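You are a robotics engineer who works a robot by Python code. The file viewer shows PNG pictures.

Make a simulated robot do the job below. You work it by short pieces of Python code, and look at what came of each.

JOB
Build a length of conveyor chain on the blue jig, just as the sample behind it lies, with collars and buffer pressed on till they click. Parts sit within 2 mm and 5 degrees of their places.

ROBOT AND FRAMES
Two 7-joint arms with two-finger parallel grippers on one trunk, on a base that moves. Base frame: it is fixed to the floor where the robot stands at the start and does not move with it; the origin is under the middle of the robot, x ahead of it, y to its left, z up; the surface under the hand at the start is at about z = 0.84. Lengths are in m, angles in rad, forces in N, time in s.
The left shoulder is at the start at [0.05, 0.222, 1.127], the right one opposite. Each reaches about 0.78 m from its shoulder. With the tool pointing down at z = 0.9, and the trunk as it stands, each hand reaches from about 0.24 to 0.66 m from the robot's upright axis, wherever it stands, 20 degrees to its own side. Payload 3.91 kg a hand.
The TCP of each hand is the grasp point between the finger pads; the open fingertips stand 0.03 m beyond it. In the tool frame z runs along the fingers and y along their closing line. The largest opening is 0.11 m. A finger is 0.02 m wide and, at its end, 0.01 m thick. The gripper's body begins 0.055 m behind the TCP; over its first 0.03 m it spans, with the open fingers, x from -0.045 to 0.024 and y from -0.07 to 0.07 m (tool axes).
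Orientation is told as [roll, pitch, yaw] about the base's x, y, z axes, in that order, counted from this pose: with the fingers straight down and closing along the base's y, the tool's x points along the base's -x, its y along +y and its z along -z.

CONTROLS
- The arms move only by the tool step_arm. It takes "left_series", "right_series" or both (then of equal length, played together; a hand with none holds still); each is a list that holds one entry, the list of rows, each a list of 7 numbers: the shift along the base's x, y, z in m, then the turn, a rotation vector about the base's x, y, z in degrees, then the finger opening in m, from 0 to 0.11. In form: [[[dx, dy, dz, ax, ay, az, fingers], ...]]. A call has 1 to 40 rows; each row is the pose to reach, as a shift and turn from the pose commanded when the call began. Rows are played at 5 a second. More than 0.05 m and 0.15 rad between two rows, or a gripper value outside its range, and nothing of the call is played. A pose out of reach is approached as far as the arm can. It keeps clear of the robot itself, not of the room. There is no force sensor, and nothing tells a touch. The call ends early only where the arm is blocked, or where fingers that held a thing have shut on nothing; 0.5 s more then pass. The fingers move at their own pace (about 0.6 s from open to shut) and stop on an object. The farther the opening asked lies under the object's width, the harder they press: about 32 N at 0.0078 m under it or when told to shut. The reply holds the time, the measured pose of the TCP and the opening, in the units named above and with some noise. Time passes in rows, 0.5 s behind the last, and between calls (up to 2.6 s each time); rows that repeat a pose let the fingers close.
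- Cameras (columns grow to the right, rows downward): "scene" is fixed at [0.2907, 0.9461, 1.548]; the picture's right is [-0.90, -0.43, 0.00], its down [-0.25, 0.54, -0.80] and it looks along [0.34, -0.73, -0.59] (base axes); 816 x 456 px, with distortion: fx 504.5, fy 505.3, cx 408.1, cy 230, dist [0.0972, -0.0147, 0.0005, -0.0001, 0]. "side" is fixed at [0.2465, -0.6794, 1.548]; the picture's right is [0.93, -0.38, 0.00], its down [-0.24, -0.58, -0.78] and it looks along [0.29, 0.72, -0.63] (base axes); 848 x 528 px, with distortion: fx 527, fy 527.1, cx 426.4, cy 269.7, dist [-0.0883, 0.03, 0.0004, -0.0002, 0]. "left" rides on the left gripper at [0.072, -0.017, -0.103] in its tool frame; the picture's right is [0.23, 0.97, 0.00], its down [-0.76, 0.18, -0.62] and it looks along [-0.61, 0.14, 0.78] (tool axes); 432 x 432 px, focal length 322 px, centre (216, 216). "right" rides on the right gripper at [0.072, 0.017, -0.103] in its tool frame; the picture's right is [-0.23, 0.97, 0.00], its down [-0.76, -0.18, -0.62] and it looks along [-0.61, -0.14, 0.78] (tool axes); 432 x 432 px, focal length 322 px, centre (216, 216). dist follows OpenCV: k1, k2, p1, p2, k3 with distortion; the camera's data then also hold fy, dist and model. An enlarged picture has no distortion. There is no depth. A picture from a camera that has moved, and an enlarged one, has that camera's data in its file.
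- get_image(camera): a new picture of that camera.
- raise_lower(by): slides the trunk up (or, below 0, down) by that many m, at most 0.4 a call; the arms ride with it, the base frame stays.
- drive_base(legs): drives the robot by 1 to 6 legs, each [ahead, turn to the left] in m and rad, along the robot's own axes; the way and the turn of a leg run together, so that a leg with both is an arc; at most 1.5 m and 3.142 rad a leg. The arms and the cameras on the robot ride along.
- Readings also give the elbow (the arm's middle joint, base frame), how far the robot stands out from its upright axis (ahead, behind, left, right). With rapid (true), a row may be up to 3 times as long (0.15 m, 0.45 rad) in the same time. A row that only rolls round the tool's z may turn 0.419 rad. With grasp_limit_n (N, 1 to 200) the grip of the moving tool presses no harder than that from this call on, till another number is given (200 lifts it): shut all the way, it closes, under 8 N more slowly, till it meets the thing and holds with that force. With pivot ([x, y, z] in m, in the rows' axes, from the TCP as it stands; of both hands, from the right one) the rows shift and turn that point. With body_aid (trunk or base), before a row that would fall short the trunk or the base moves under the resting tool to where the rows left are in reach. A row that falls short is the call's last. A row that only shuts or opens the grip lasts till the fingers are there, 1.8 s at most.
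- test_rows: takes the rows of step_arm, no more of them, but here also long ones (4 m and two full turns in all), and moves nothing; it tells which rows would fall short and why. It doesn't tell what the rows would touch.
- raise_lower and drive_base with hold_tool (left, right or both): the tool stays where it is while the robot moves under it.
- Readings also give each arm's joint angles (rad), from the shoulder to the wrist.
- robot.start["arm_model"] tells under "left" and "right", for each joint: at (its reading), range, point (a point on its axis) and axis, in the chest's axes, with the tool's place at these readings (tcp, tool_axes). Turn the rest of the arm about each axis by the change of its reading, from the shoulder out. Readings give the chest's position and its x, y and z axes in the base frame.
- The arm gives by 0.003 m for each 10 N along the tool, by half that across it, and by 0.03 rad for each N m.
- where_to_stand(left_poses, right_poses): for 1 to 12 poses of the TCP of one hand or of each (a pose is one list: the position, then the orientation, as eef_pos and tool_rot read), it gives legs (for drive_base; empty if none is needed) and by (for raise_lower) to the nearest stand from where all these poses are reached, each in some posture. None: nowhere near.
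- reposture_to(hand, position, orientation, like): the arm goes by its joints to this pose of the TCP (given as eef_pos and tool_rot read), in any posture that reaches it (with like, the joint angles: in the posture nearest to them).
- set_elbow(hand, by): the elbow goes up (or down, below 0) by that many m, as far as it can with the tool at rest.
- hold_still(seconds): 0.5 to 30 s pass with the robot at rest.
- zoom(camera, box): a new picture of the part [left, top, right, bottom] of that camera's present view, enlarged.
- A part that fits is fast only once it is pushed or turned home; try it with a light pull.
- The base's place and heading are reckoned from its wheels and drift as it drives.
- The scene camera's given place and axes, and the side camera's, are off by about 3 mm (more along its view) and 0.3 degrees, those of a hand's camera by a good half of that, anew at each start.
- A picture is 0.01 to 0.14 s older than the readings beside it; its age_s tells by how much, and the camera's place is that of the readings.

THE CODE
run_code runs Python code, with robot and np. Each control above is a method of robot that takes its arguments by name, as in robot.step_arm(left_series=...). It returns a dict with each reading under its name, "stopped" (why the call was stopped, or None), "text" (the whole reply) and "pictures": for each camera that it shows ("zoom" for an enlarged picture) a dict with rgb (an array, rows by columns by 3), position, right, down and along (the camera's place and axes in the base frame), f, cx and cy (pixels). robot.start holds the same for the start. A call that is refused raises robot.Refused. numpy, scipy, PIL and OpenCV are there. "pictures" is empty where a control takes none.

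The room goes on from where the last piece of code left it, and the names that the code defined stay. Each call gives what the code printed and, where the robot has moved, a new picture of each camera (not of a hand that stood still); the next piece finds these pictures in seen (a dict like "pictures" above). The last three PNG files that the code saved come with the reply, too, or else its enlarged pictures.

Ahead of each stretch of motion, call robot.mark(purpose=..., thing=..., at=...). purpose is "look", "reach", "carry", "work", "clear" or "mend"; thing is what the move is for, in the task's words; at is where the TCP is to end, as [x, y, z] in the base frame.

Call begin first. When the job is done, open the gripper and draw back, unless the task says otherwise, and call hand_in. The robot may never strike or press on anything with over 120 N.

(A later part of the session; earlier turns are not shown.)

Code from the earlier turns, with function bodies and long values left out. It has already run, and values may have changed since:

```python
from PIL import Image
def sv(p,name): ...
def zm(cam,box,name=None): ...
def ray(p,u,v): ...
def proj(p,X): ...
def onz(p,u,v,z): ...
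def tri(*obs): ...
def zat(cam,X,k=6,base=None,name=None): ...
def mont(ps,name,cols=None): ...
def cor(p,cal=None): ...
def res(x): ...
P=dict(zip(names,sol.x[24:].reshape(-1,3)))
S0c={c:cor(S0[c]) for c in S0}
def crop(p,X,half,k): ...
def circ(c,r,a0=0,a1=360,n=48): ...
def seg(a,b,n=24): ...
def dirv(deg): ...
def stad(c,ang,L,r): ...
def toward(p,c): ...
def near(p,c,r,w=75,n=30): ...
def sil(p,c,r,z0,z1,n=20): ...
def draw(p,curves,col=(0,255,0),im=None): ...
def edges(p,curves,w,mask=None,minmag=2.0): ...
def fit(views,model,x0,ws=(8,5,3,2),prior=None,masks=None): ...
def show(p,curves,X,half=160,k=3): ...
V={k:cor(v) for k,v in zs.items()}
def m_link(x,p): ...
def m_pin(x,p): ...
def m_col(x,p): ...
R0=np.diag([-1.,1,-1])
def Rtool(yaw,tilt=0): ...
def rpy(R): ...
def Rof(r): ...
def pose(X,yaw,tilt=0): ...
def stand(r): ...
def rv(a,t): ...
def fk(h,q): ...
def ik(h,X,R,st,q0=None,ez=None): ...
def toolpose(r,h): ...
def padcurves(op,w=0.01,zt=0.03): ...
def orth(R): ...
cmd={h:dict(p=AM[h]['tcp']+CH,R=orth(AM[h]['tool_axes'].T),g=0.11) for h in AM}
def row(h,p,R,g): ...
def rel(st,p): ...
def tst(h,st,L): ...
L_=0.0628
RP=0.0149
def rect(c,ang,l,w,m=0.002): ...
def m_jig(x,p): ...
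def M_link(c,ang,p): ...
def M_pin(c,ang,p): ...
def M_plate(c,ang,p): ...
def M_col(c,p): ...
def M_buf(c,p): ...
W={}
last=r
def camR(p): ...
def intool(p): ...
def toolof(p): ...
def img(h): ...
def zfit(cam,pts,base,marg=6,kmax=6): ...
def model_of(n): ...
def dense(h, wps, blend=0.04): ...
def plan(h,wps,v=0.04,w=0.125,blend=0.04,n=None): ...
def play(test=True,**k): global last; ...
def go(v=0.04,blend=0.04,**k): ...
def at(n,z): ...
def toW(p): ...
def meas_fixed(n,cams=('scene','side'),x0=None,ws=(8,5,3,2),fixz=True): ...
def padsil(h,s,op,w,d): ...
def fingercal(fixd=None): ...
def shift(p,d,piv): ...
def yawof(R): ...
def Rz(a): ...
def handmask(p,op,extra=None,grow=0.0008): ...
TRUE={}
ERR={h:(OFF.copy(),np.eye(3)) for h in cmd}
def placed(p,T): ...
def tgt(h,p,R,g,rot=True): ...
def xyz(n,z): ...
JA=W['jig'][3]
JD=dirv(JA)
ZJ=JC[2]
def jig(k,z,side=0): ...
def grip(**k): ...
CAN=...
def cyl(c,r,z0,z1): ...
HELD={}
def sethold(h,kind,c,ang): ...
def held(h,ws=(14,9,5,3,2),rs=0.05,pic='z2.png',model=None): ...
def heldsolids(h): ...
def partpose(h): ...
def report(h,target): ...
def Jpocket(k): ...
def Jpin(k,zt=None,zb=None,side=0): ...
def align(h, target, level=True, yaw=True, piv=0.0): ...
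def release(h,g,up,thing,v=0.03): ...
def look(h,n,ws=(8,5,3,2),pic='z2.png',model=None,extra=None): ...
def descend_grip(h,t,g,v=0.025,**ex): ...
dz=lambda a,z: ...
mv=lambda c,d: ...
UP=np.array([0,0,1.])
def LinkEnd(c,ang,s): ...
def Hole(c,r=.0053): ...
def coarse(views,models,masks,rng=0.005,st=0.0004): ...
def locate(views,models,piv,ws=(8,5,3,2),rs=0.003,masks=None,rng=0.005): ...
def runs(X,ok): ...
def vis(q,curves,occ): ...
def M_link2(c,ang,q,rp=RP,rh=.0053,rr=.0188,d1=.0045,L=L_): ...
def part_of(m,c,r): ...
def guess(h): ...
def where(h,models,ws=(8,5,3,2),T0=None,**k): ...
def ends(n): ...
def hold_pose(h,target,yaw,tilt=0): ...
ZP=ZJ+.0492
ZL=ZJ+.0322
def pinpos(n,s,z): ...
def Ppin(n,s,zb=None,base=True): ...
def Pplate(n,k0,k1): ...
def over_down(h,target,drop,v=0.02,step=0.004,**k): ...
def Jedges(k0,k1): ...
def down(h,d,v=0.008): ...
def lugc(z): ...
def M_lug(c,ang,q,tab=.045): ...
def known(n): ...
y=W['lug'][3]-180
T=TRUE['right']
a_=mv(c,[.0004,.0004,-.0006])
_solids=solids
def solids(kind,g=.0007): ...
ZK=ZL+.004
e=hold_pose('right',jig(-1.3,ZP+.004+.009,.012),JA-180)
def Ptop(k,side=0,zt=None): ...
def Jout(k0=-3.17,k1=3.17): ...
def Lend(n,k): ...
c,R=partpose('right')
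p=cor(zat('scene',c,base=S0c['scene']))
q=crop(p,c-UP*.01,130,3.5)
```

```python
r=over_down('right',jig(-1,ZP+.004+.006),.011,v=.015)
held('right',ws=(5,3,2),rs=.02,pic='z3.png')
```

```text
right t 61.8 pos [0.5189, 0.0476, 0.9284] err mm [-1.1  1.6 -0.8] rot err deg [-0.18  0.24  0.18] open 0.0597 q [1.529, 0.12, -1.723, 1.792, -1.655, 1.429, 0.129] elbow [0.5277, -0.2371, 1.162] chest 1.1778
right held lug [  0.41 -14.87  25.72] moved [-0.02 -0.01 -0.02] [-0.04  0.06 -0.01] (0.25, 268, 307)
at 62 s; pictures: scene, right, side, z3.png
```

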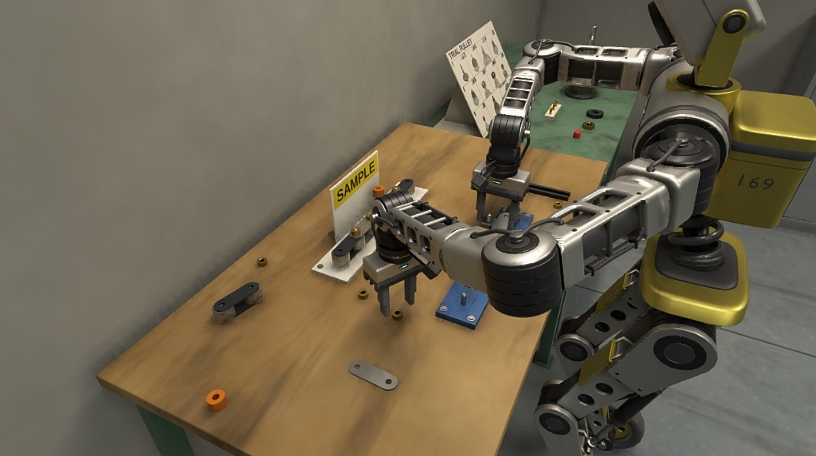

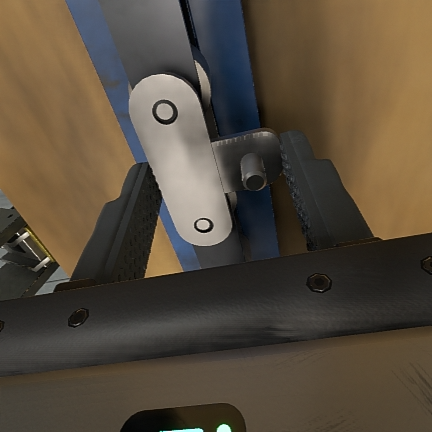

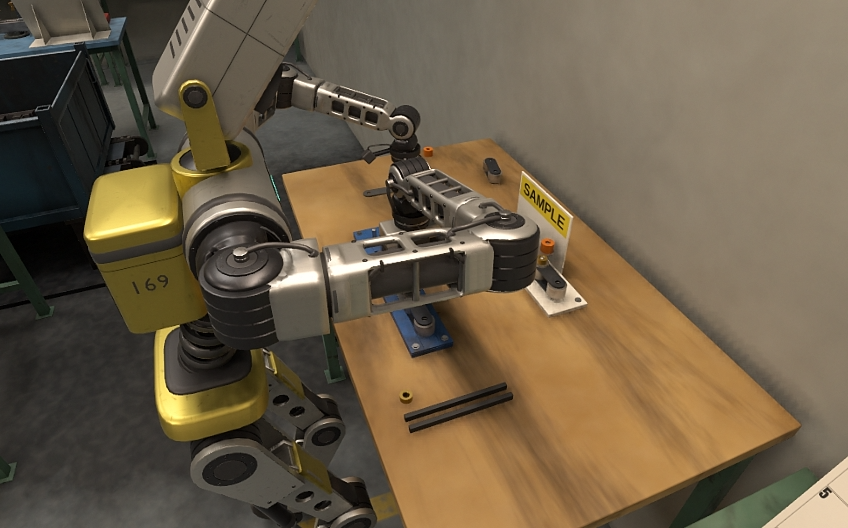

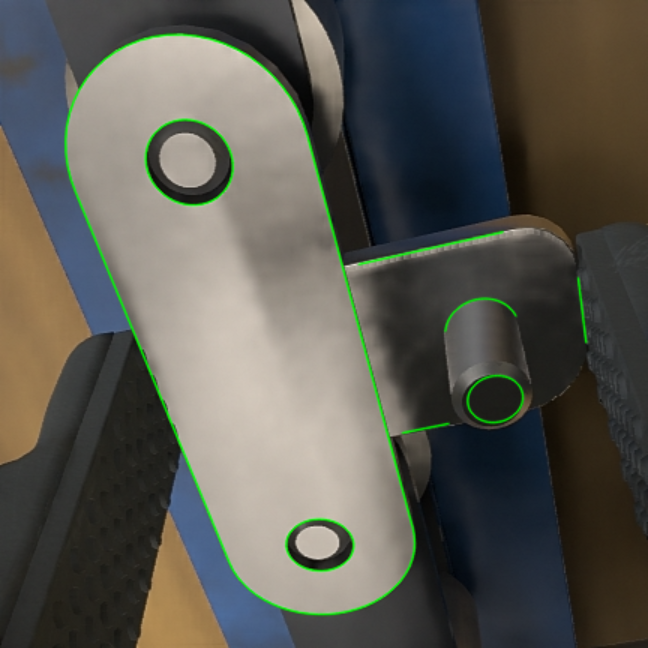

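```python
down('right',.0125)
held('right',ws=(5,3,2),rs=.02,pic=None)
release('right',.074,.04,'top plate with the lug')
W['lug']=np.r_[jig(-1,ZK),JA]
where('right',[Ptop(-.5),Ptop(-1.5),Jout(-3.174,0)],pic=None)
occp=lambda ks:[cyl(jig(k,0),.006,ZK,ZP) for k in ks]
def look2(h,m,extra=None,rs=.01,pic='z2.png'):
    b=img(h);pb=placed(b,TRUE[h]);raw=zfit(h,m(pb),pb,marg=10);p=placed(raw,TRUE[h]);piv=np.vstack(m(p)).mean(0)
    d,e=locate([p],[m],piv,masks=[handmask(raw,last[h+'_opening'],extra)],rs=rs,rng=.003);print('thing is off by',np.round(-d[:3]*1e3,2),np.round(-np.degrees(d[3:]),2),e)
    if pic: q=shift(p,d,piv);Image.fromarray(draw(q,m(q))).save(pic)
    return -d
look2('right',lambda q:vis(q,known('lug')(q),occp([-.5,-1.5])))
ERR['right']=(np.array([.0027,-.0015,-.001]),np.eye(3))
robot.mark(purpose='reach',thing='collar',at=tgt('right',xyz('colR',.873),R0,0)[0].tolist())
go(right=[tgt('right',xyz('colR',.95)+[.015,.01,0],Rtool(-48),.042),tgt('right',xyz('colR',.897),Rtool(-45),.042)])
where('left',[known('colB')],pic='z1.png',rs=.001)
where('right',[known('colR')],pic='z3.png',rs=.001)
```

```text
right t 62.6 pos [0.52, 0.0482, 0.9162] err mm [-0.   2.2 -0.5] rot err deg [-0.13  0.12  0.29] open 0.0597 q [1.508, 0.117, -1.744, 1.784, -1.681, 1.41, 0.127] elbow [0.5296, -0.2379, 1.155] chest 1.1778
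right held lug [  0.44 -14.88  25.66] moved [ 0.01 -0.03 -0.07] [ 0.    0.   -0.01] (0.26, 240, 307)
right t 64.7 pos [0.5177, 0.0485, 0.9557] err mm [-2.3  2.5 -1. ] rot err deg [-0.13  0.12  0.29] open 0.0744 q [1.573, 0.126, -1.674, 1.812, -1.604, 1.471, 0.134] elbow [0.5286, -0.2397, 1.1753] chest 1.1778
right true [0.515  0.0469 0.9571] [  0.86  -0.04 -91.31] fit (0.24, 313, 356) step [-1.2  0.5  1.1] read-true [ 4.2 -0.1  0.7] 0.52 cmd-true [ 5.1 -0.9 -0.4] [0.12 0.11 0.15]
thing is off by [ 0.34 -0.13  0.09] [-0.02  0.5  -0.02] (0.27, 186, 209)
Traceback (most recent call last):
  File "code45", line 16, in <module>
    go(right=[tgt('right',xyz('colR',.95)+[.015,.01,0],Rtool(-48),.042),tgt('right',xyz('colR',.897),Rtool(-45),.042)])
    ~~^^^^^^^^^^^^^^^^^^^^^^^^^^^^^^^^^^^^^^^^^^^^^^^^^^^^^^^^^^^^^^^^^^^^^^^^^^^^^^^^^^^^^^^^^^^^^^^^^^^^^^^^^^^^^^^^^
  File "code18", line 38, in go
    return play(**{h:plan(h,w,v=v,blend=blend,n=n) for h,w in k.items()})
  File "code18", line 29, in play
    if 'every row is in reach' not in t: raise Exception(t)
                                         ^^^^^^^^^^^^^^^^^^
Exception: right hand would fall short: row 8, 9 (row 8: joint 4 at its end (1 is at the shoulder); short by 0.005 m and 0.0 rad; the last pose is in reach with the trunk moved by 0.05 m; with body_aid the robot looks for a place from which the rows are in reach)
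at 65 s; pictures: scene, right, side, z2.png
```

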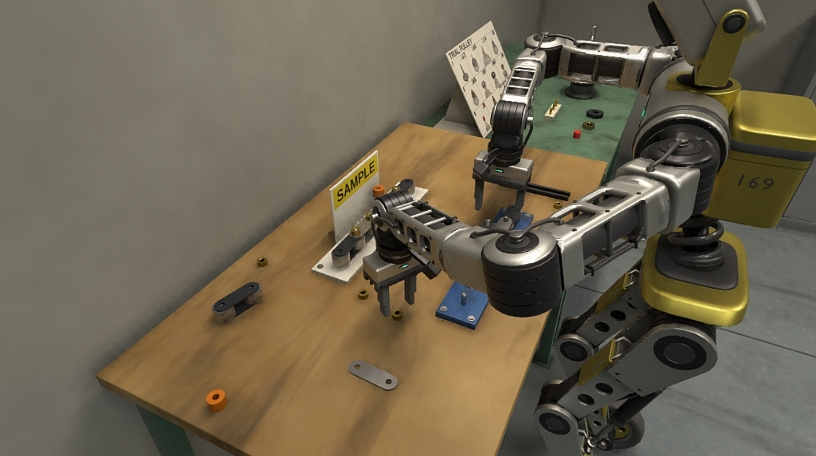

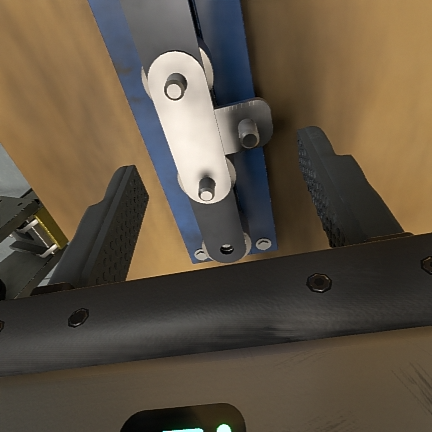

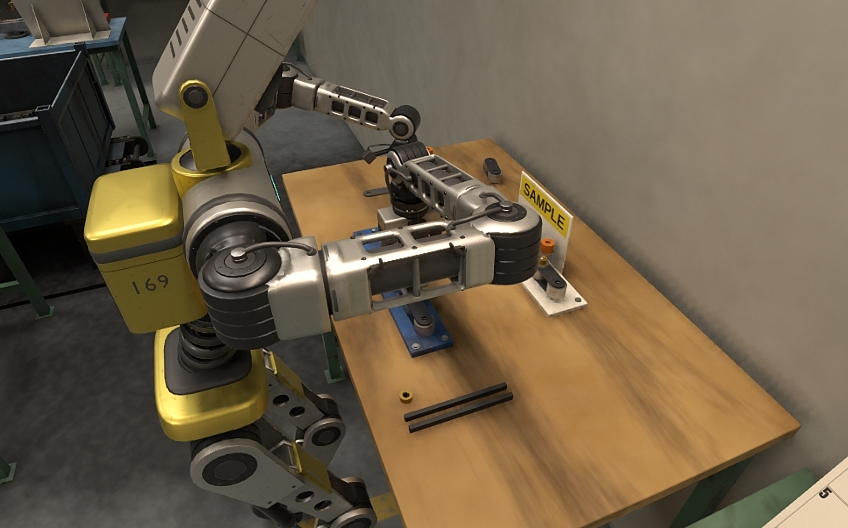

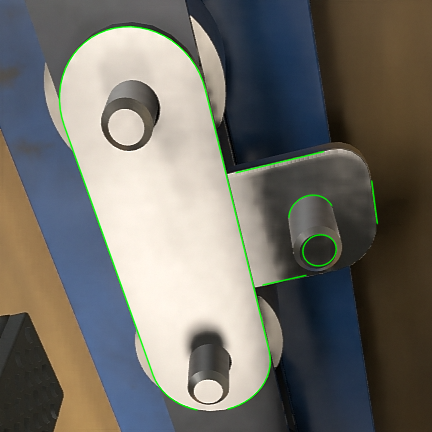

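```python
wp=[tgt('right',xyz('colR',.945)+[.05,.06,0],Rtool(-55),.042),tgt('right',xyz('colR',.891)+[.003,.002,0],Rtool(-45),.042)]
rows=plan('right',wp)+[tgt('right',xyz('colR',.873),Rtool(-45),.042)]
t=robot.test_rows(right_series=[[row('right',*w) for w in rows]])['text'];print(t)
if 'every row' in t:
    go(right=wp)
    where('left',[known('colB')],pic='z1.png',rs=.001)
    where('right',[known('colR')],pic='z3.png',rs=.001)
```

```text
every row is in reach
right t 67.4 pos [0.4235, -0.1631, 0.8911] err mm [-1.4  3.1  1.1] rot err deg [ 0.2  -0.12  0.14] open 0.0411 q [1.487, 0.908, -1.969, 2.501, -1.983, 1.34, -0.705] elbow [0.429, -0.4454, 1.1549] chest 1.1776
left true [0.6115 0.3403 0.8958] [  0.01   0.01 -30.  ] fit (0.26, 142, 142) step [-0.4  0.2 -1.2] read-true [ 2.  -0.  -0.9] -0.43 cmd-true [ 4.9 -0.2  0.2] [-0.01 -0.   -0.2 ]
right true [ 0.4219 -0.1643  0.891 ] [  0.01   0.   -45.  ] fit (0.24, 138, 142) step [-0.3  0.4 -0. ] read-true [ 1.5 -0.2  1.1] 0.24 cmd-true [ 3.  -1.9 -1. ] [-0.01  0.01 -0.  ]
at 67 s; pictures: scene, right, side, z1.png, z3.png
```

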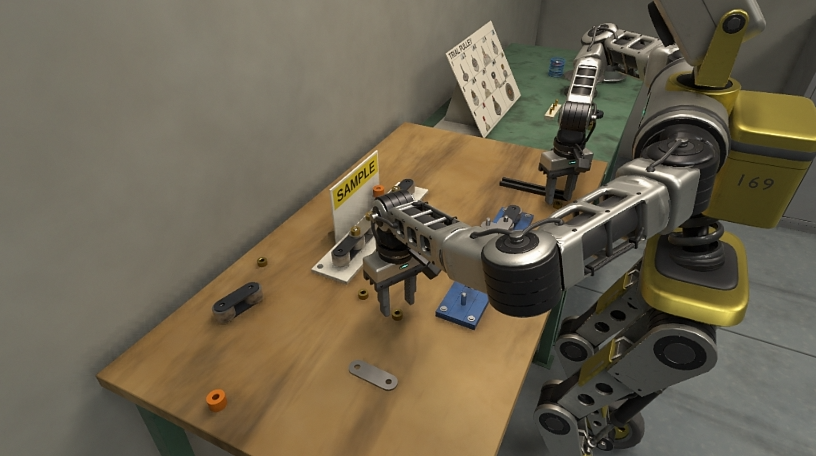

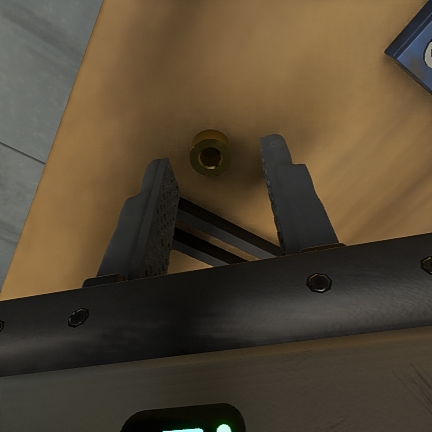

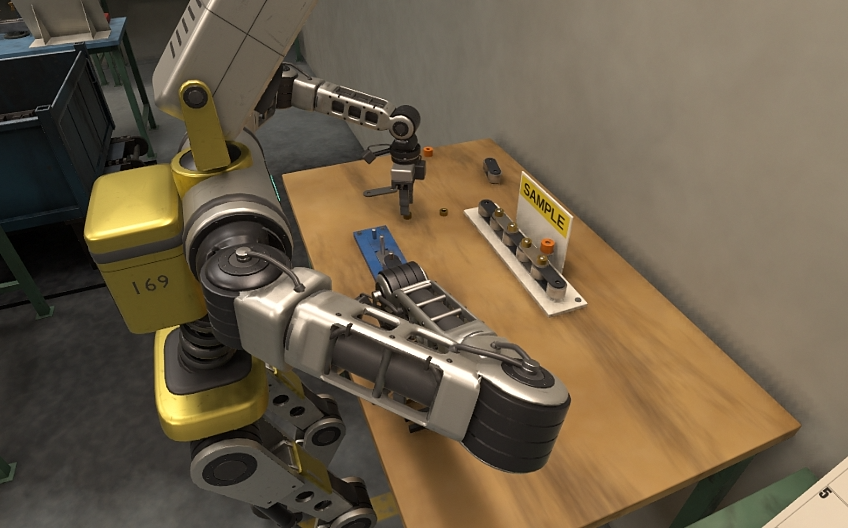

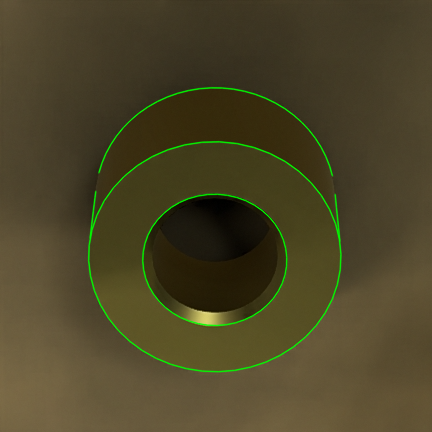

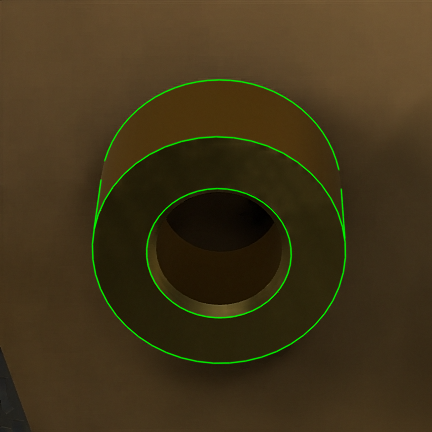

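```python
robot.mark(purpose='reach',thing='collars',at=tgt('right',xyz('colR',.874),R0,0)[0].tolist())
tl=tgt('left',xyz('colB',.8737),Rtool(-30),.042);tr=tgt('right',xyz('colR',.874),Rtool(-45),.042)
rl=plan('left',[tl],v=.015,n=3);rr_=plan('right',[tr],v=.015,n=3)
play(left=rl+[tl,(tl[0],tl[1],0.)],right=rr_+[tr,(tr[0],tr[1],0.)])
for h,n in(('left','colB'),('right','colR')):
    TRUE[h]=guess(h);sethold(h,'col',W[n],90);held(h,ws=(8,5,3,2),rs=.002,pic='z2.png' if h=='left' else 'z3.png')
    assert .018<last[h+'_opening']<.023
ZC=ZK+.011
ERR['right']=(np.array([.003,-.0003,0]),np.eye(3))
robot.mark(purpose='carry',thing='collar',at=hold_pose('right',jig(-1.5,ZC),-15)[0].tolist())
c=cmd['right'];e=hold_pose('right',jig(-1.5,ZP+.011+.007),-15)
go(right=[(c['p']+[.022,.03,.088],Rz(6)@c['R'],0.),dz(e,.014),e],blend=.03)
held('right',ws=(5,3,2),rs=.002,pic='z3.png')
```

```text
left t 68.8 pos [0.614, 0.3408, 0.8728] err mm [-2.8  0.8 -1.1] rot err deg [ 0.15 -0.09 -0.11] open 0.0191 q [1.384, 1.114, -1.703, 1.698, 1.443, -1.286, 0.082] elbow [0.3771, 0.4839, 1.1457] chest 1.1776
right t 68.8 pos [0.4211, -0.167, 0.8733] err mm [-1.1  1.6  0.3] rot err deg [ 0.28 -0.04  0.14] open 0.02 q [1.44, 0.908, -2.0, 2.48, -2.053, 1.318, -0.705] elbow [0.4264, -0.4443, 1.1448] chest 1.1776
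left held col [-0.09 -0.07 21.83] moved [-0.05  0.1  -0.  ] [0.03 0.01 0.  ] (0.26, 98, 142)
right held col [ 0.47  0.12 20.8 ] moved [ 0.25 -0.42 -0.75] [ 0.02  0.01 -0.  ] (0.23, 97, 142)
right t 71.1 pos [0.5031, 0.0153, 0.943] err mm [-1.3  0.   0.6] rot err deg [ 0.18  0.01 -0.07] open 0.02 q [1.588, 0.222, -1.737, 1.941, -1.613, 1.412, -1.159] elbow [0.5256, -0.2687, 1.1811] chest 1.1778
right held col [ 0.41  0.11 20.91] moved [-0.03  0.05  0.11] [ 0.01  0.   -0.  ] (0.27, 98, 142)
at 71 s; pictures: scene, right, left, side, z2.png, z3.png
```

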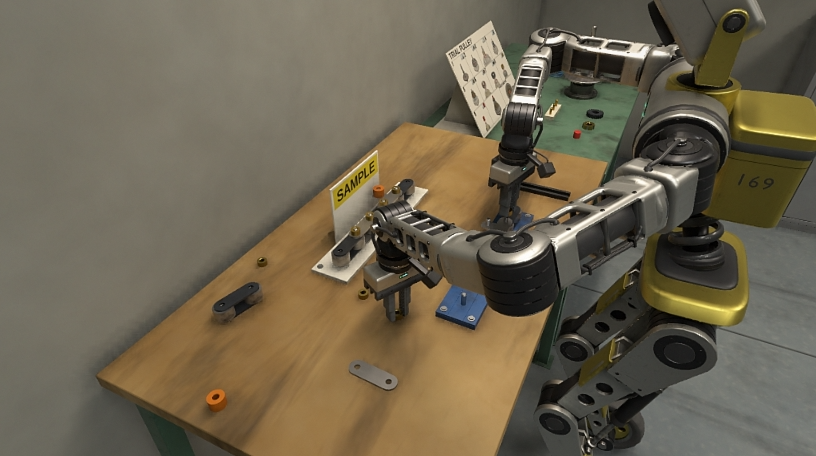

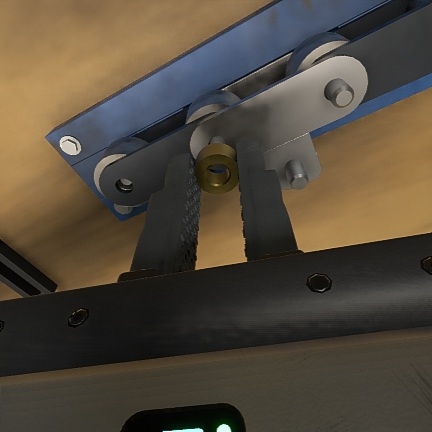

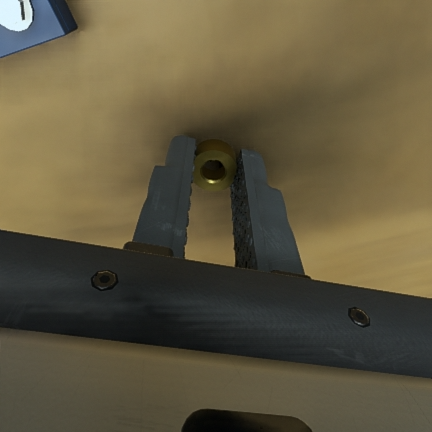

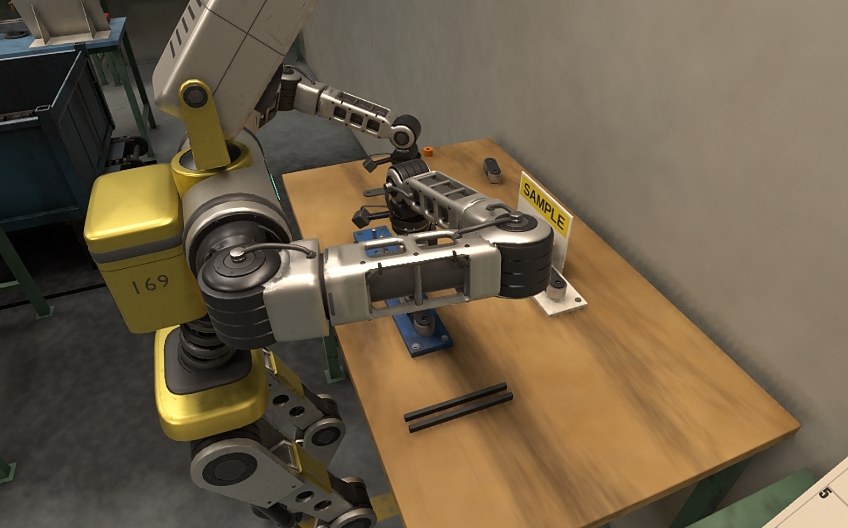

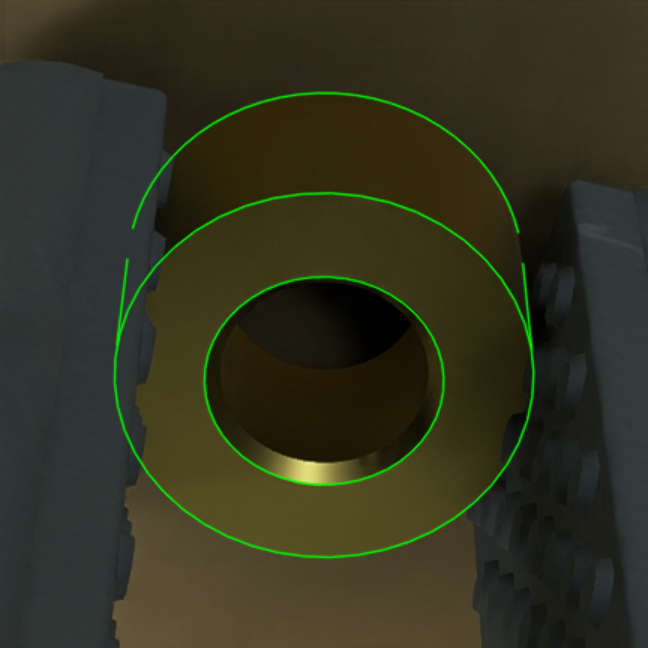

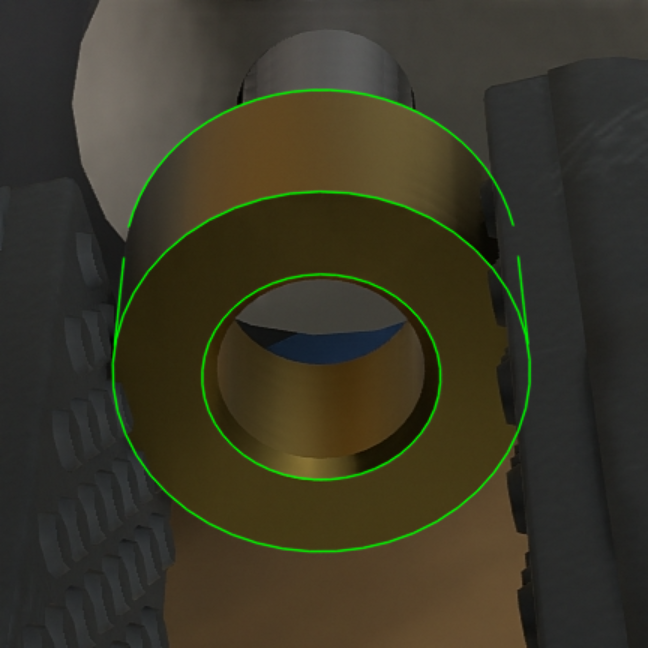

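```python
LUGm=lambda q:vis(q,known('lug')(q),occp([-.5,-1.5]))
msR=[Ptop(-.5),LUGm,lambda q:part_of(known('lR'),jig(-2.5,ZL),.025)(q)]
where('right',msR,extra=heldsolids('right'));report('right',jig(-1.5,ZC))
c,R=partpose('right');p=cor(zat('scene',c,base=S0c['scene']));q=crop(p,c-UP*.01,80,5);Image.fromarray(draw(q,M_col(c,q)+[circ(jig(k,ZP),.0034) for k in(-.5,-1.5)])).save('z2.png')
```

```text
right true [0.5009 0.0152 0.9436] [  0.32   0.41 -15.1 ] fit (0.28, 373, 452) step [-0.5 -0.3  1.2] read-true [3.9 1.9 0.4] 0.14 cmd-true [ 3.5  0.  -1.2] [-0.41 -0.31  0.1 ]
part - target: across -0.55 along -0.22 up 21.07 mm; axis up [ 0.29 -0.38] yaw 31.0
at 71 s; pictures: z1.png, z2.png
```

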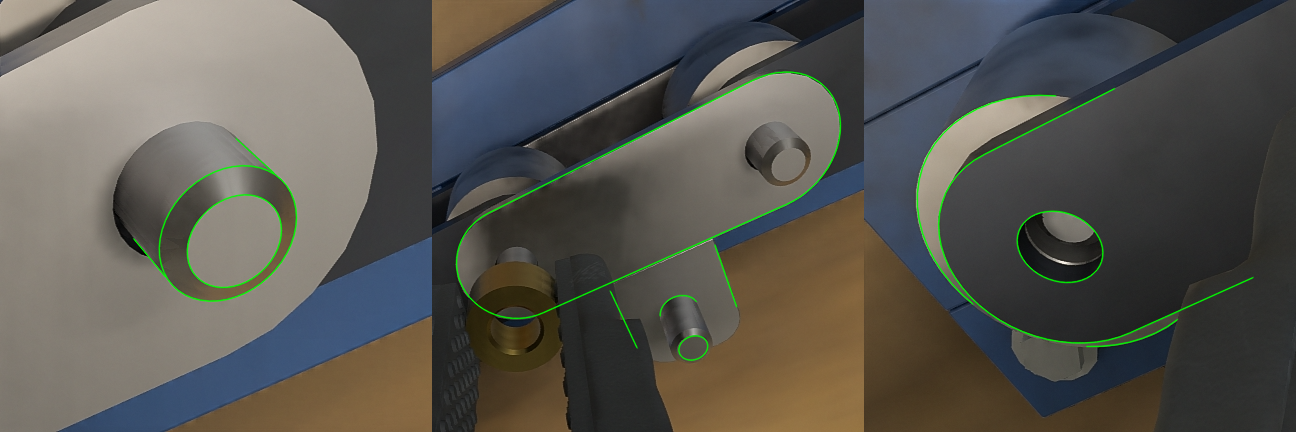

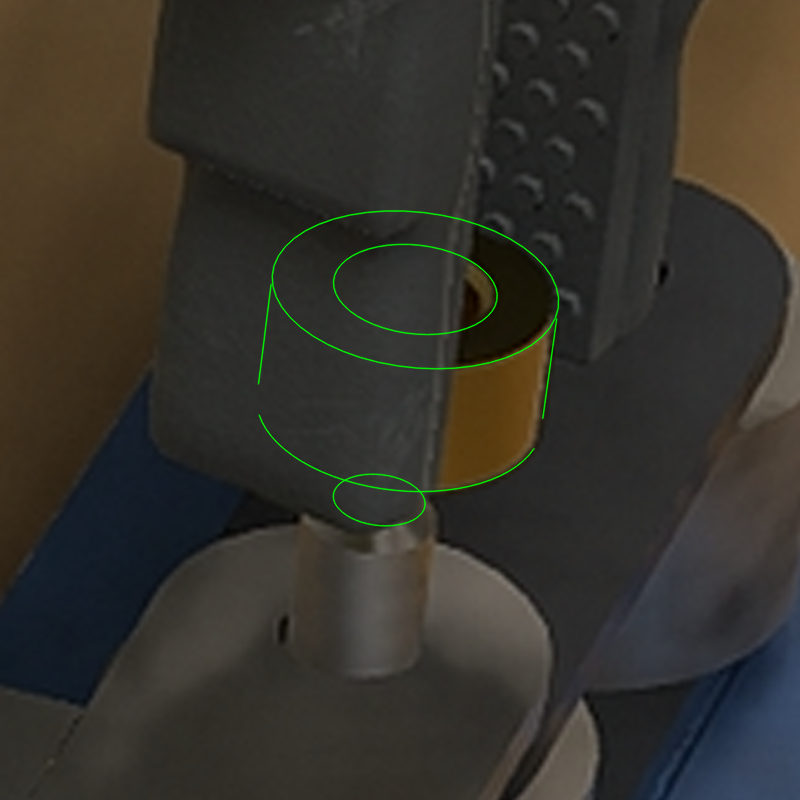

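```python
robot.mark(purpose='work',thing='collar',at=hold_pose('right',jig(-1.5,ZC),-15)[0].tolist())
over_down('right',jig(-1.5,ZC+.018,.0003),.019,yaw=False)
held('right',ws=(5,3,2),rs=.01,pic='z3.png');where('right',msR,extra=heldsolids('right'));report('right',jig(-1.5,ZC))
```

```text
right t 72.6 pos [0.5046, 0.0167, 0.9218] err mm [-0.6  1.1  1.4] rot err deg [0.05 0.14 0.04] open 0.02 q [1.553, 0.209, -1.775, 1.922, -1.662, 1.388, -1.157] elbow [0.5248, -0.2651, 1.1684] chest 1.178
right held col [ 0.45  0.09 20.79] moved [ 0.03 -0.02 -0.12] [-0.27 -0.07 -0.  ] (0.44, 101, 142)
right true [0.5018 0.0155 0.9229] [ -0.05   0.07 -15.  ] fit (0.27, 357, 448) step [ 0.1 -0.   1.4] read-true [ 0.9  0.5 -0.2] -0.02 cmd-true [ 3.4  0.1 -2.6] [-0.36 -0.36 -0.  ]
part - target: across 0.37 along -0.05 up 0.53 mm; axis up [ 0.24 -0.15] yaw 31.11
at 73 s; pictures: scene, right, side, z3.png, z1.png
```

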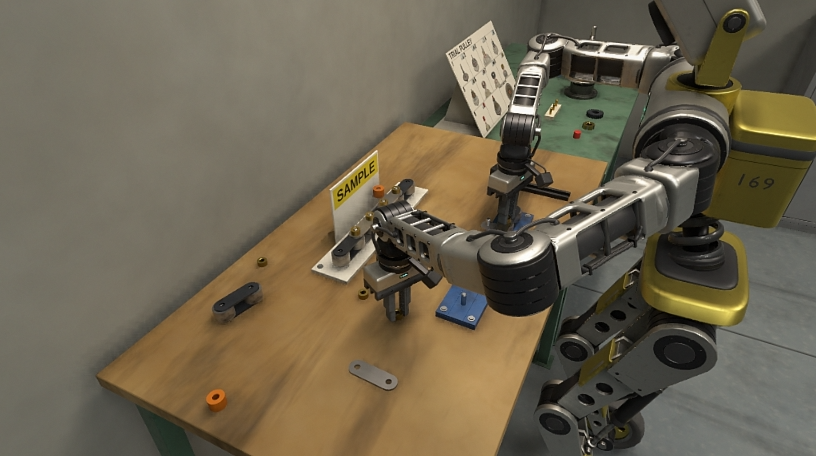

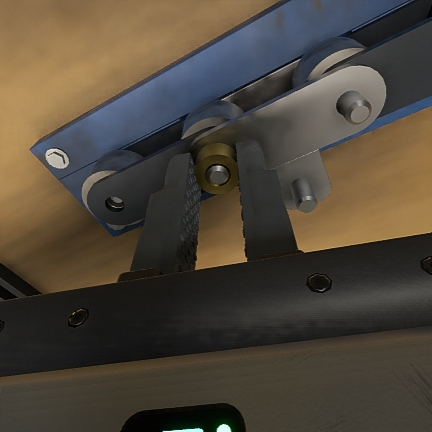

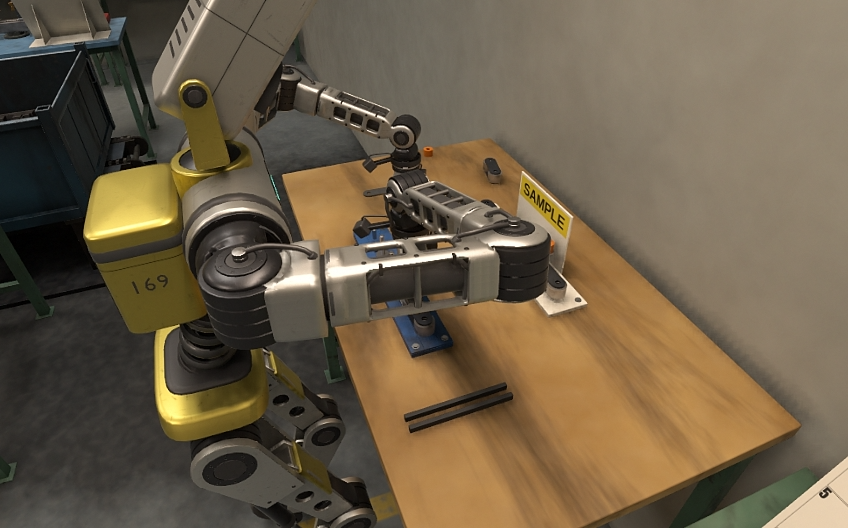

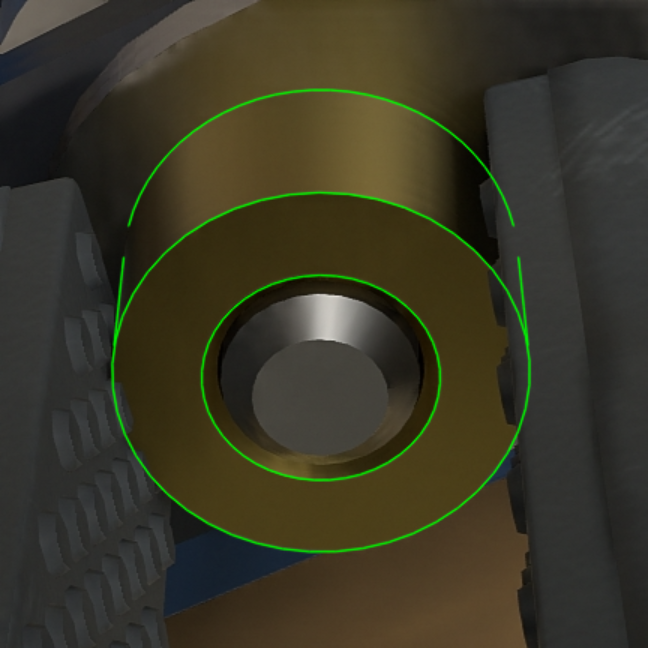

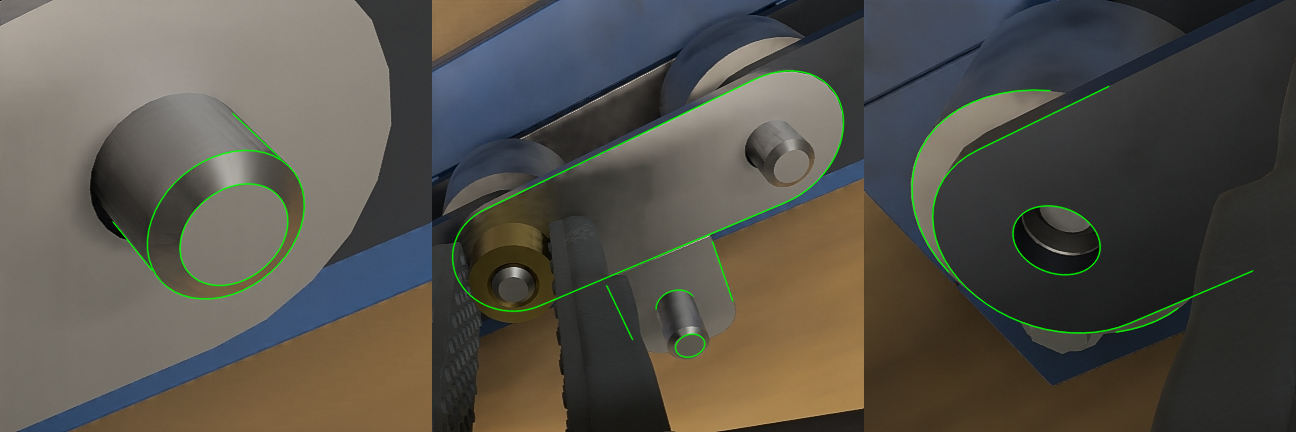

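```python
def protr(h,z0=.0015,pic='z3.png'):
    kind,c,R=HELD[h];T=(-R.T@c,R.T);b=img(h);pb=placed(b,T);raw=zfit(h,CAN[kind](pb),pb,marg=10);p=placed(raw,T);best=None
    for zi in z0+np.array([-.003,-.002,-.001,0,.001]):
        x,e=fit([p],lambda x,q:[circ(x,.0034,n=60)],[0,0,zi],ws=(6,4,2),prior=np.array([2e-5,2e-5,1]))
        s=edges(p,[circ(x,.0034,n=60)],1.5)[0][2].sum()
        if best is None or s>best[0]: best=(s,x,e)
    print('pin top over the part top, mm',np.round(best[1]*1e3,2),best[2])
    if pic: Image.fromarray(draw(p,CAN[kind](p)[:2]+[circ(best[1],.0034)])).save(pic)
    return best[1][2]
protr('right',pic='z1.png');seat=dict(cmd['right'])
c=cmd['right'];play(right=[mv(c,-UP*.003),mv(c,-UP*.006),mv(c,-UP*.008)])
held('right',ws=(5,3,2),rs=.01,pic=None);where('right',msR,extra=heldsolids('right'),T0=TRUE['right'],pic=None);report('right',jig(-1.5,ZC));protr('right',pic='z2.png')
```

```text
pin top over the part top, mm [-0.03 -0.    1.74] (0.22, 62)
right t 73.5 pos [0.5037, 0.016, 0.9196] err mm [-1.5  0.4  7.2] rot err deg [ 0.11 -0.06 -0.07] open 0.02 q [1.546, 0.208, -1.78, 1.916, -1.67, 1.384, -1.157] elbow [0.5257, -0.2652, 1.1698] chest 1.1778
right held col [ 0.61  0.07 18.13] moved [ 0.14 -0.11 -2.67] [-0.21 -0.14 -0.  ] (0.41, 96, 142)
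right true [0.502  0.0155 0.9203] [ -0.02  -0.04 -15.07] fit (0.27, 359, 447) step [ 0.2 -0.  -2.7] read-true [2.2 0.6 1.1] -0.08 cmd-true [ 3.2  0.1 -7.9] [-0.35 -0.25  0.07]
part - target: across 0.41 along -0.06 up 0.53 mm; axis up [ 0.35 -0.26] yaw 31.04
pin top over the part top, mm [-0.03 -0.    1.71] (0.22, 62)
at 74 s; pictures: scene, side, z1.png, z2.png
```

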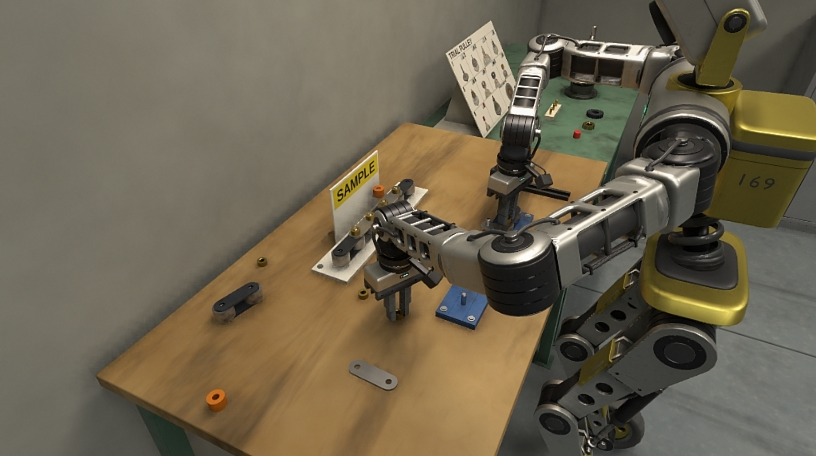

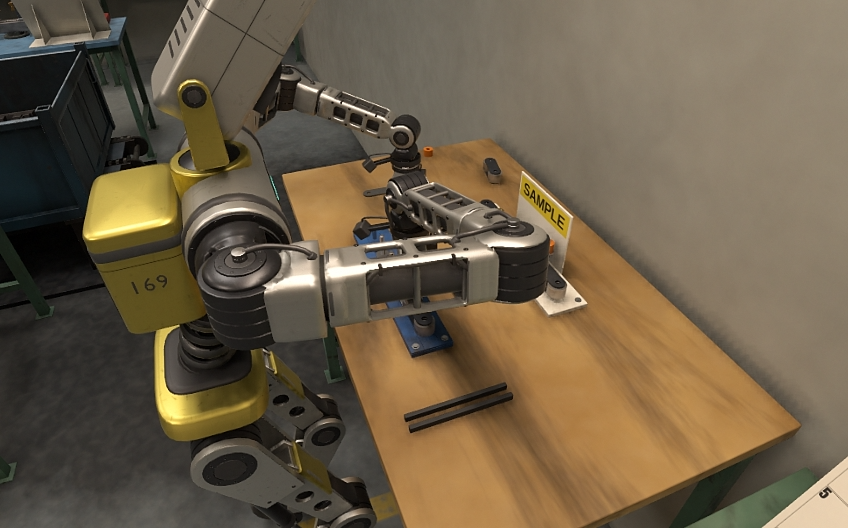

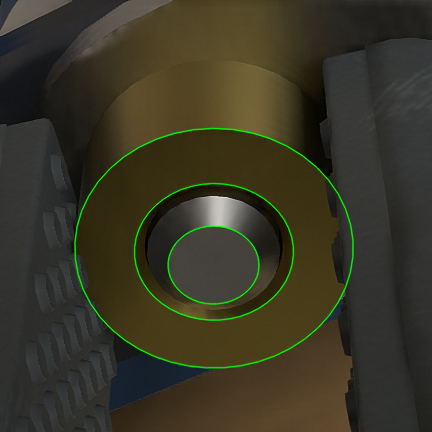

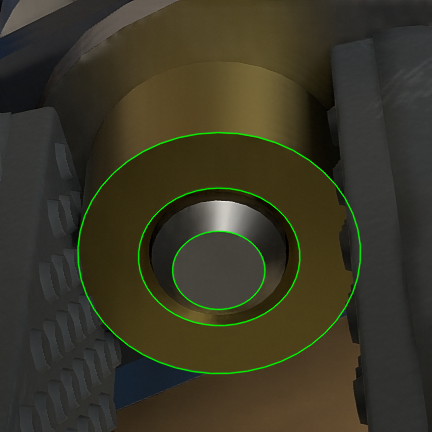

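```python
def m_sc(x,q): return [circ(x[:3],.0105),circ(x[:3],.006),near(q,x[:3]-UP*x[4],.0105),circ(x[:3]+UP*x[3],.0034)]
for n in('s3','s4'):
    x,e=fit([V['side','s'],V['scene','s']],m_sc,[*(P[n]-UP*.001),.0015,.011],ws=(3,2,1.5));print('sample',n,x*1e3,e)
x,e=fit([V['side','s'],V['scene','s']],lambda x,q:vis(q,stad(x[:3],x[3],L_,RP),[cyl(P[n],.0115,.89,.903) for n in('s3','s4')])[:0]+stad(x[:3],x[3],L_,RP),[*((P['s3']+P['s4'])/2-UP*.0125),89],ws=(3,2,1.5));print('sample plate',x,e)
x,e=fit([V['side','s'],V['scene','s']],lambda x,q:m_col(np.r_[x[:3],.0133,.006,x[3]],q),[*P['sb'],.02],ws=(3,2,1.5));print('sample buffer',x,e)
c=cmd['right'];play(right=[mv(c,UP*.005),mv(c,UP*.0085),mv(c,UP*.0105)])
held('right',ws=(5,3,2),rs=.01,pic=None);where('right',[Jout(-3.174,0),msR[2]],extra=heldsolids('right'),T0=(TRUE['right'][0]+UP*.002,TRUE['right'][1]),pic='z1.png');report('right',jig(-1.5,ZC));protr('right',pic='z2.png')
```

```text
sample s3 [780.9823  74.0111 902.3641   1.8109  11.0074] (0.1, 310)
sample s4 [779.8028  11.2306 902.3895   1.7636  10.9658] (0.22, 314)
sample plate [ 0.7803  0.0426  0.8913 88.9394] (0.22, 187)
sample buffer [0.8112 0.042  0.9114 0.0202] (0.23, 264)
right t 74.3 pos [0.5038, 0.016, 0.9197] err mm [-1.4  0.4 -3.2] rot err deg [ 0.02  0.03 -0.13] open 0.0198 q [1.55, 0.209, -1.778, 1.922, -1.669, 1.386, -1.154] elbow [0.5276, -0.2625, 1.1672] chest 1.1774
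right held col [ 0.61  0.1  18.09] moved [-0.02 -0.02 -0.04] [ 0.02 -0.02  0.  ] (0.39, 98, 142)
right true [0.5021 0.0152 0.9192] [ -0.15  -0.86 -15.2 ] fit (0.26, 192, 244) step [ 0.1 -0.3 -3.1] read-true [2.2 1.1 2.2] 0.1 cmd-true [3.1 0.4 3.7] [-0.02  0.5   0.2 ]
part - target: across 0.75 along -0.45 up -0.56 mm; axis up [-0.39  0.1 ] yaw 30.9
pin top over the part top, mm [-0.03 -0.    1.66] (0.18, 62)
at 74 s; pictures: scene, side, z1.png, z2.png
```

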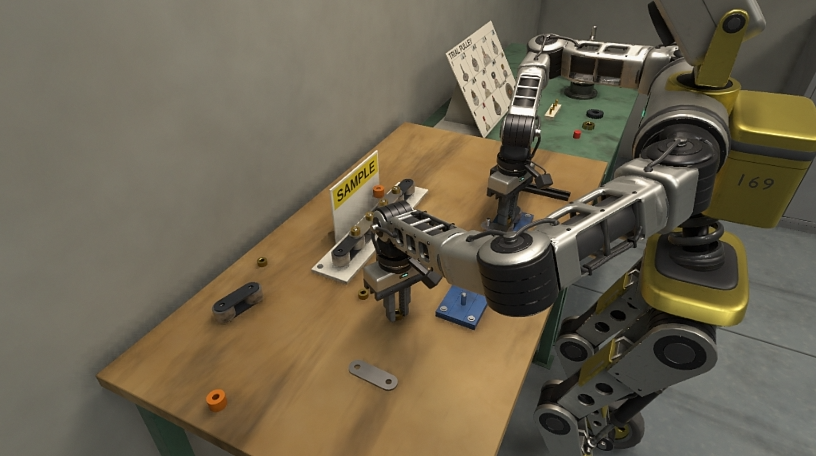

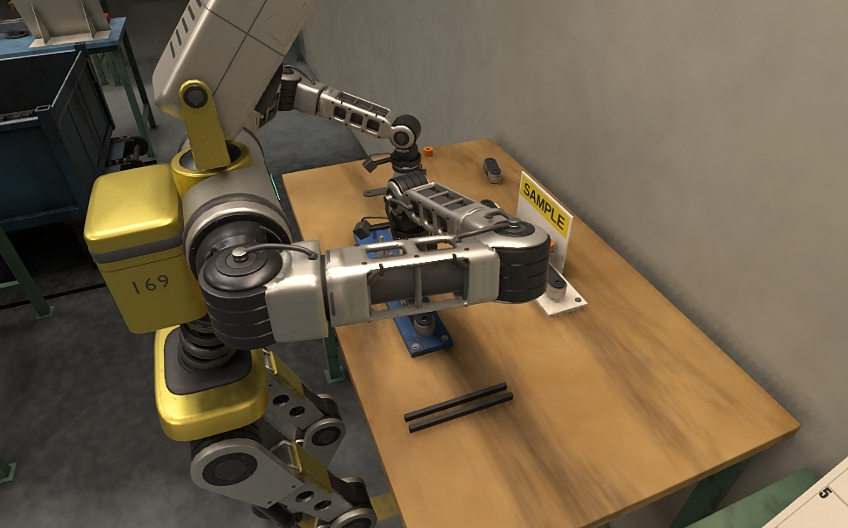

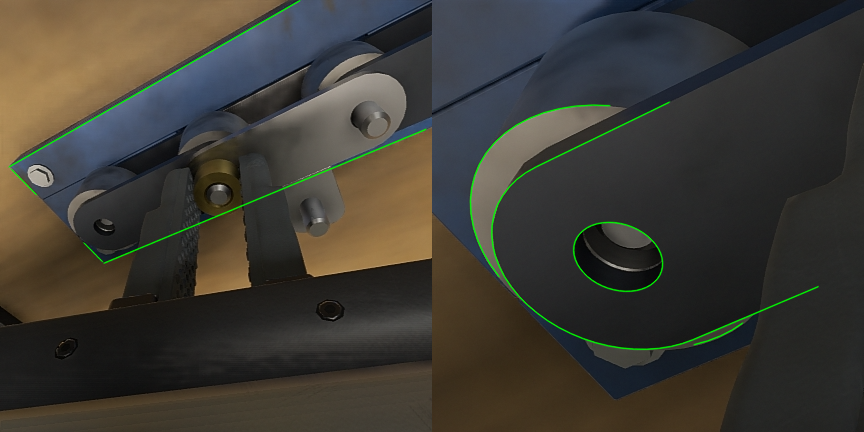

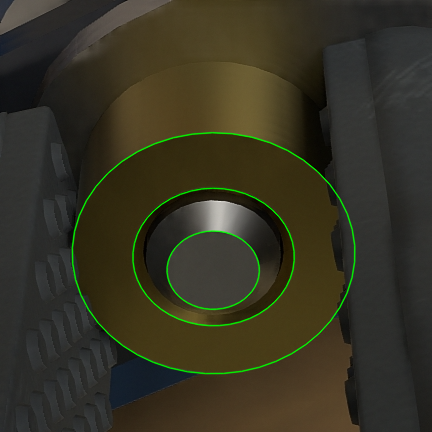

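```python
c=dict(cmd['right']);park=np.array([.47,-.30,1.03])
robot.mark(purpose='clear',thing='collar',at=park.tolist())
cmd['right']['g']=.036;rows=plan('right',[(c['p']+UP*.05,c['R'],.036),(park,Rtool(-25),.036)],blend=.03);cmd['right']['g']=0.
play(right=[(c['p']-UP*.003,c['R'],0.),(c['p']-UP*.003,c['R'],.036)]+rows)
ERR['left']=(np.array([.0038,.0008,-.0003]),Rz(-.25))
robot.mark(purpose='carry',thing='collar',at=hold_pose('left',jig(-.5,ZC),-20)[0].tolist())
c=cmd['left'];e=hold_pose('left',jig(-.5,ZP+.011+.007),-20)
go(left=[(c['p']+[-.005,-.015,.085],Rz(2)@c['R'],0.),dz(e,.016),e],blend=.035)
held('left',ws=(5,3,2),rs=.002,pic='z3.png')
def Col(k,side=0): return lambda q:M_col(jig(k,ZC+.0003,side),q)[:2]+[circ(jig(k,ZP,side),.0034)]
LUGm=lambda q:vis(q,known('lug')(q),occp([-.5])+[cyl(jig(-1.5,0),.0112,ZK,ZC)])
msL=[Ptop(.5),LUGm,Col(-1.5,.0003)]
where('left',msL,extra=heldsolids('left'));report('left',jig(-.5,ZC))
c,R=partpose('left');p=cor(zat('side',c,base=S0c['side']));q=crop(p,c-UP*.01-JD*.02,150,3);Image.fromarray(draw(q,M_col(c,q)+[circ(jig(k,ZP),.0034) for k in(-.5,-1.5)])).save('z2.png')
```

```text
right t 77.8 pos [0.4689, -0.2985, 1.0288] err mm [-1.1  1.5 -1.2] rot err deg [-0.1   0.05  0.02] open 0.0358 q [1.812, 1.468, -1.639, 2.388, -1.429, 1.67, -1.778] elbow [0.2797, -0.5147, 1.1867] chest 1.1769
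left t 80.3 pos [0.5047, 0.0808, 0.9433] err mm [-1.3  1.3  0.1] rot err deg [ 0.22  0.1  -0.15] open 0.0191 q [1.513, 0.571, -1.667, 2.159, 1.463, -1.494, 1.239] elbow [0.4924, 0.3682, 1.1569] chest 1.1756
left held col [-0.2  -0.06 21.99] moved [-0.1   0.05  0.15] [ 0.02 -0.01  0.  ] (0.34, 96, 142)
left true [0.5019 0.0789 0.9433] [  0.03   0.14 -20.23] fit (0.26, 247, 456) step [-0.2  0.2 -0.2] read-true [2.4 1.4 0.2] 0.08 cmd-true [ 4.   0.6 -0.1] [-0.08 -0.12 -0.02]
part - target: across -0.18 along 0.23 up 19.64 mm; axis up [ 0.1  -0.01] yaw 10.87
at 80 s; pictures: scene, right, left, side, z3.png, z1.png, z2.png
```

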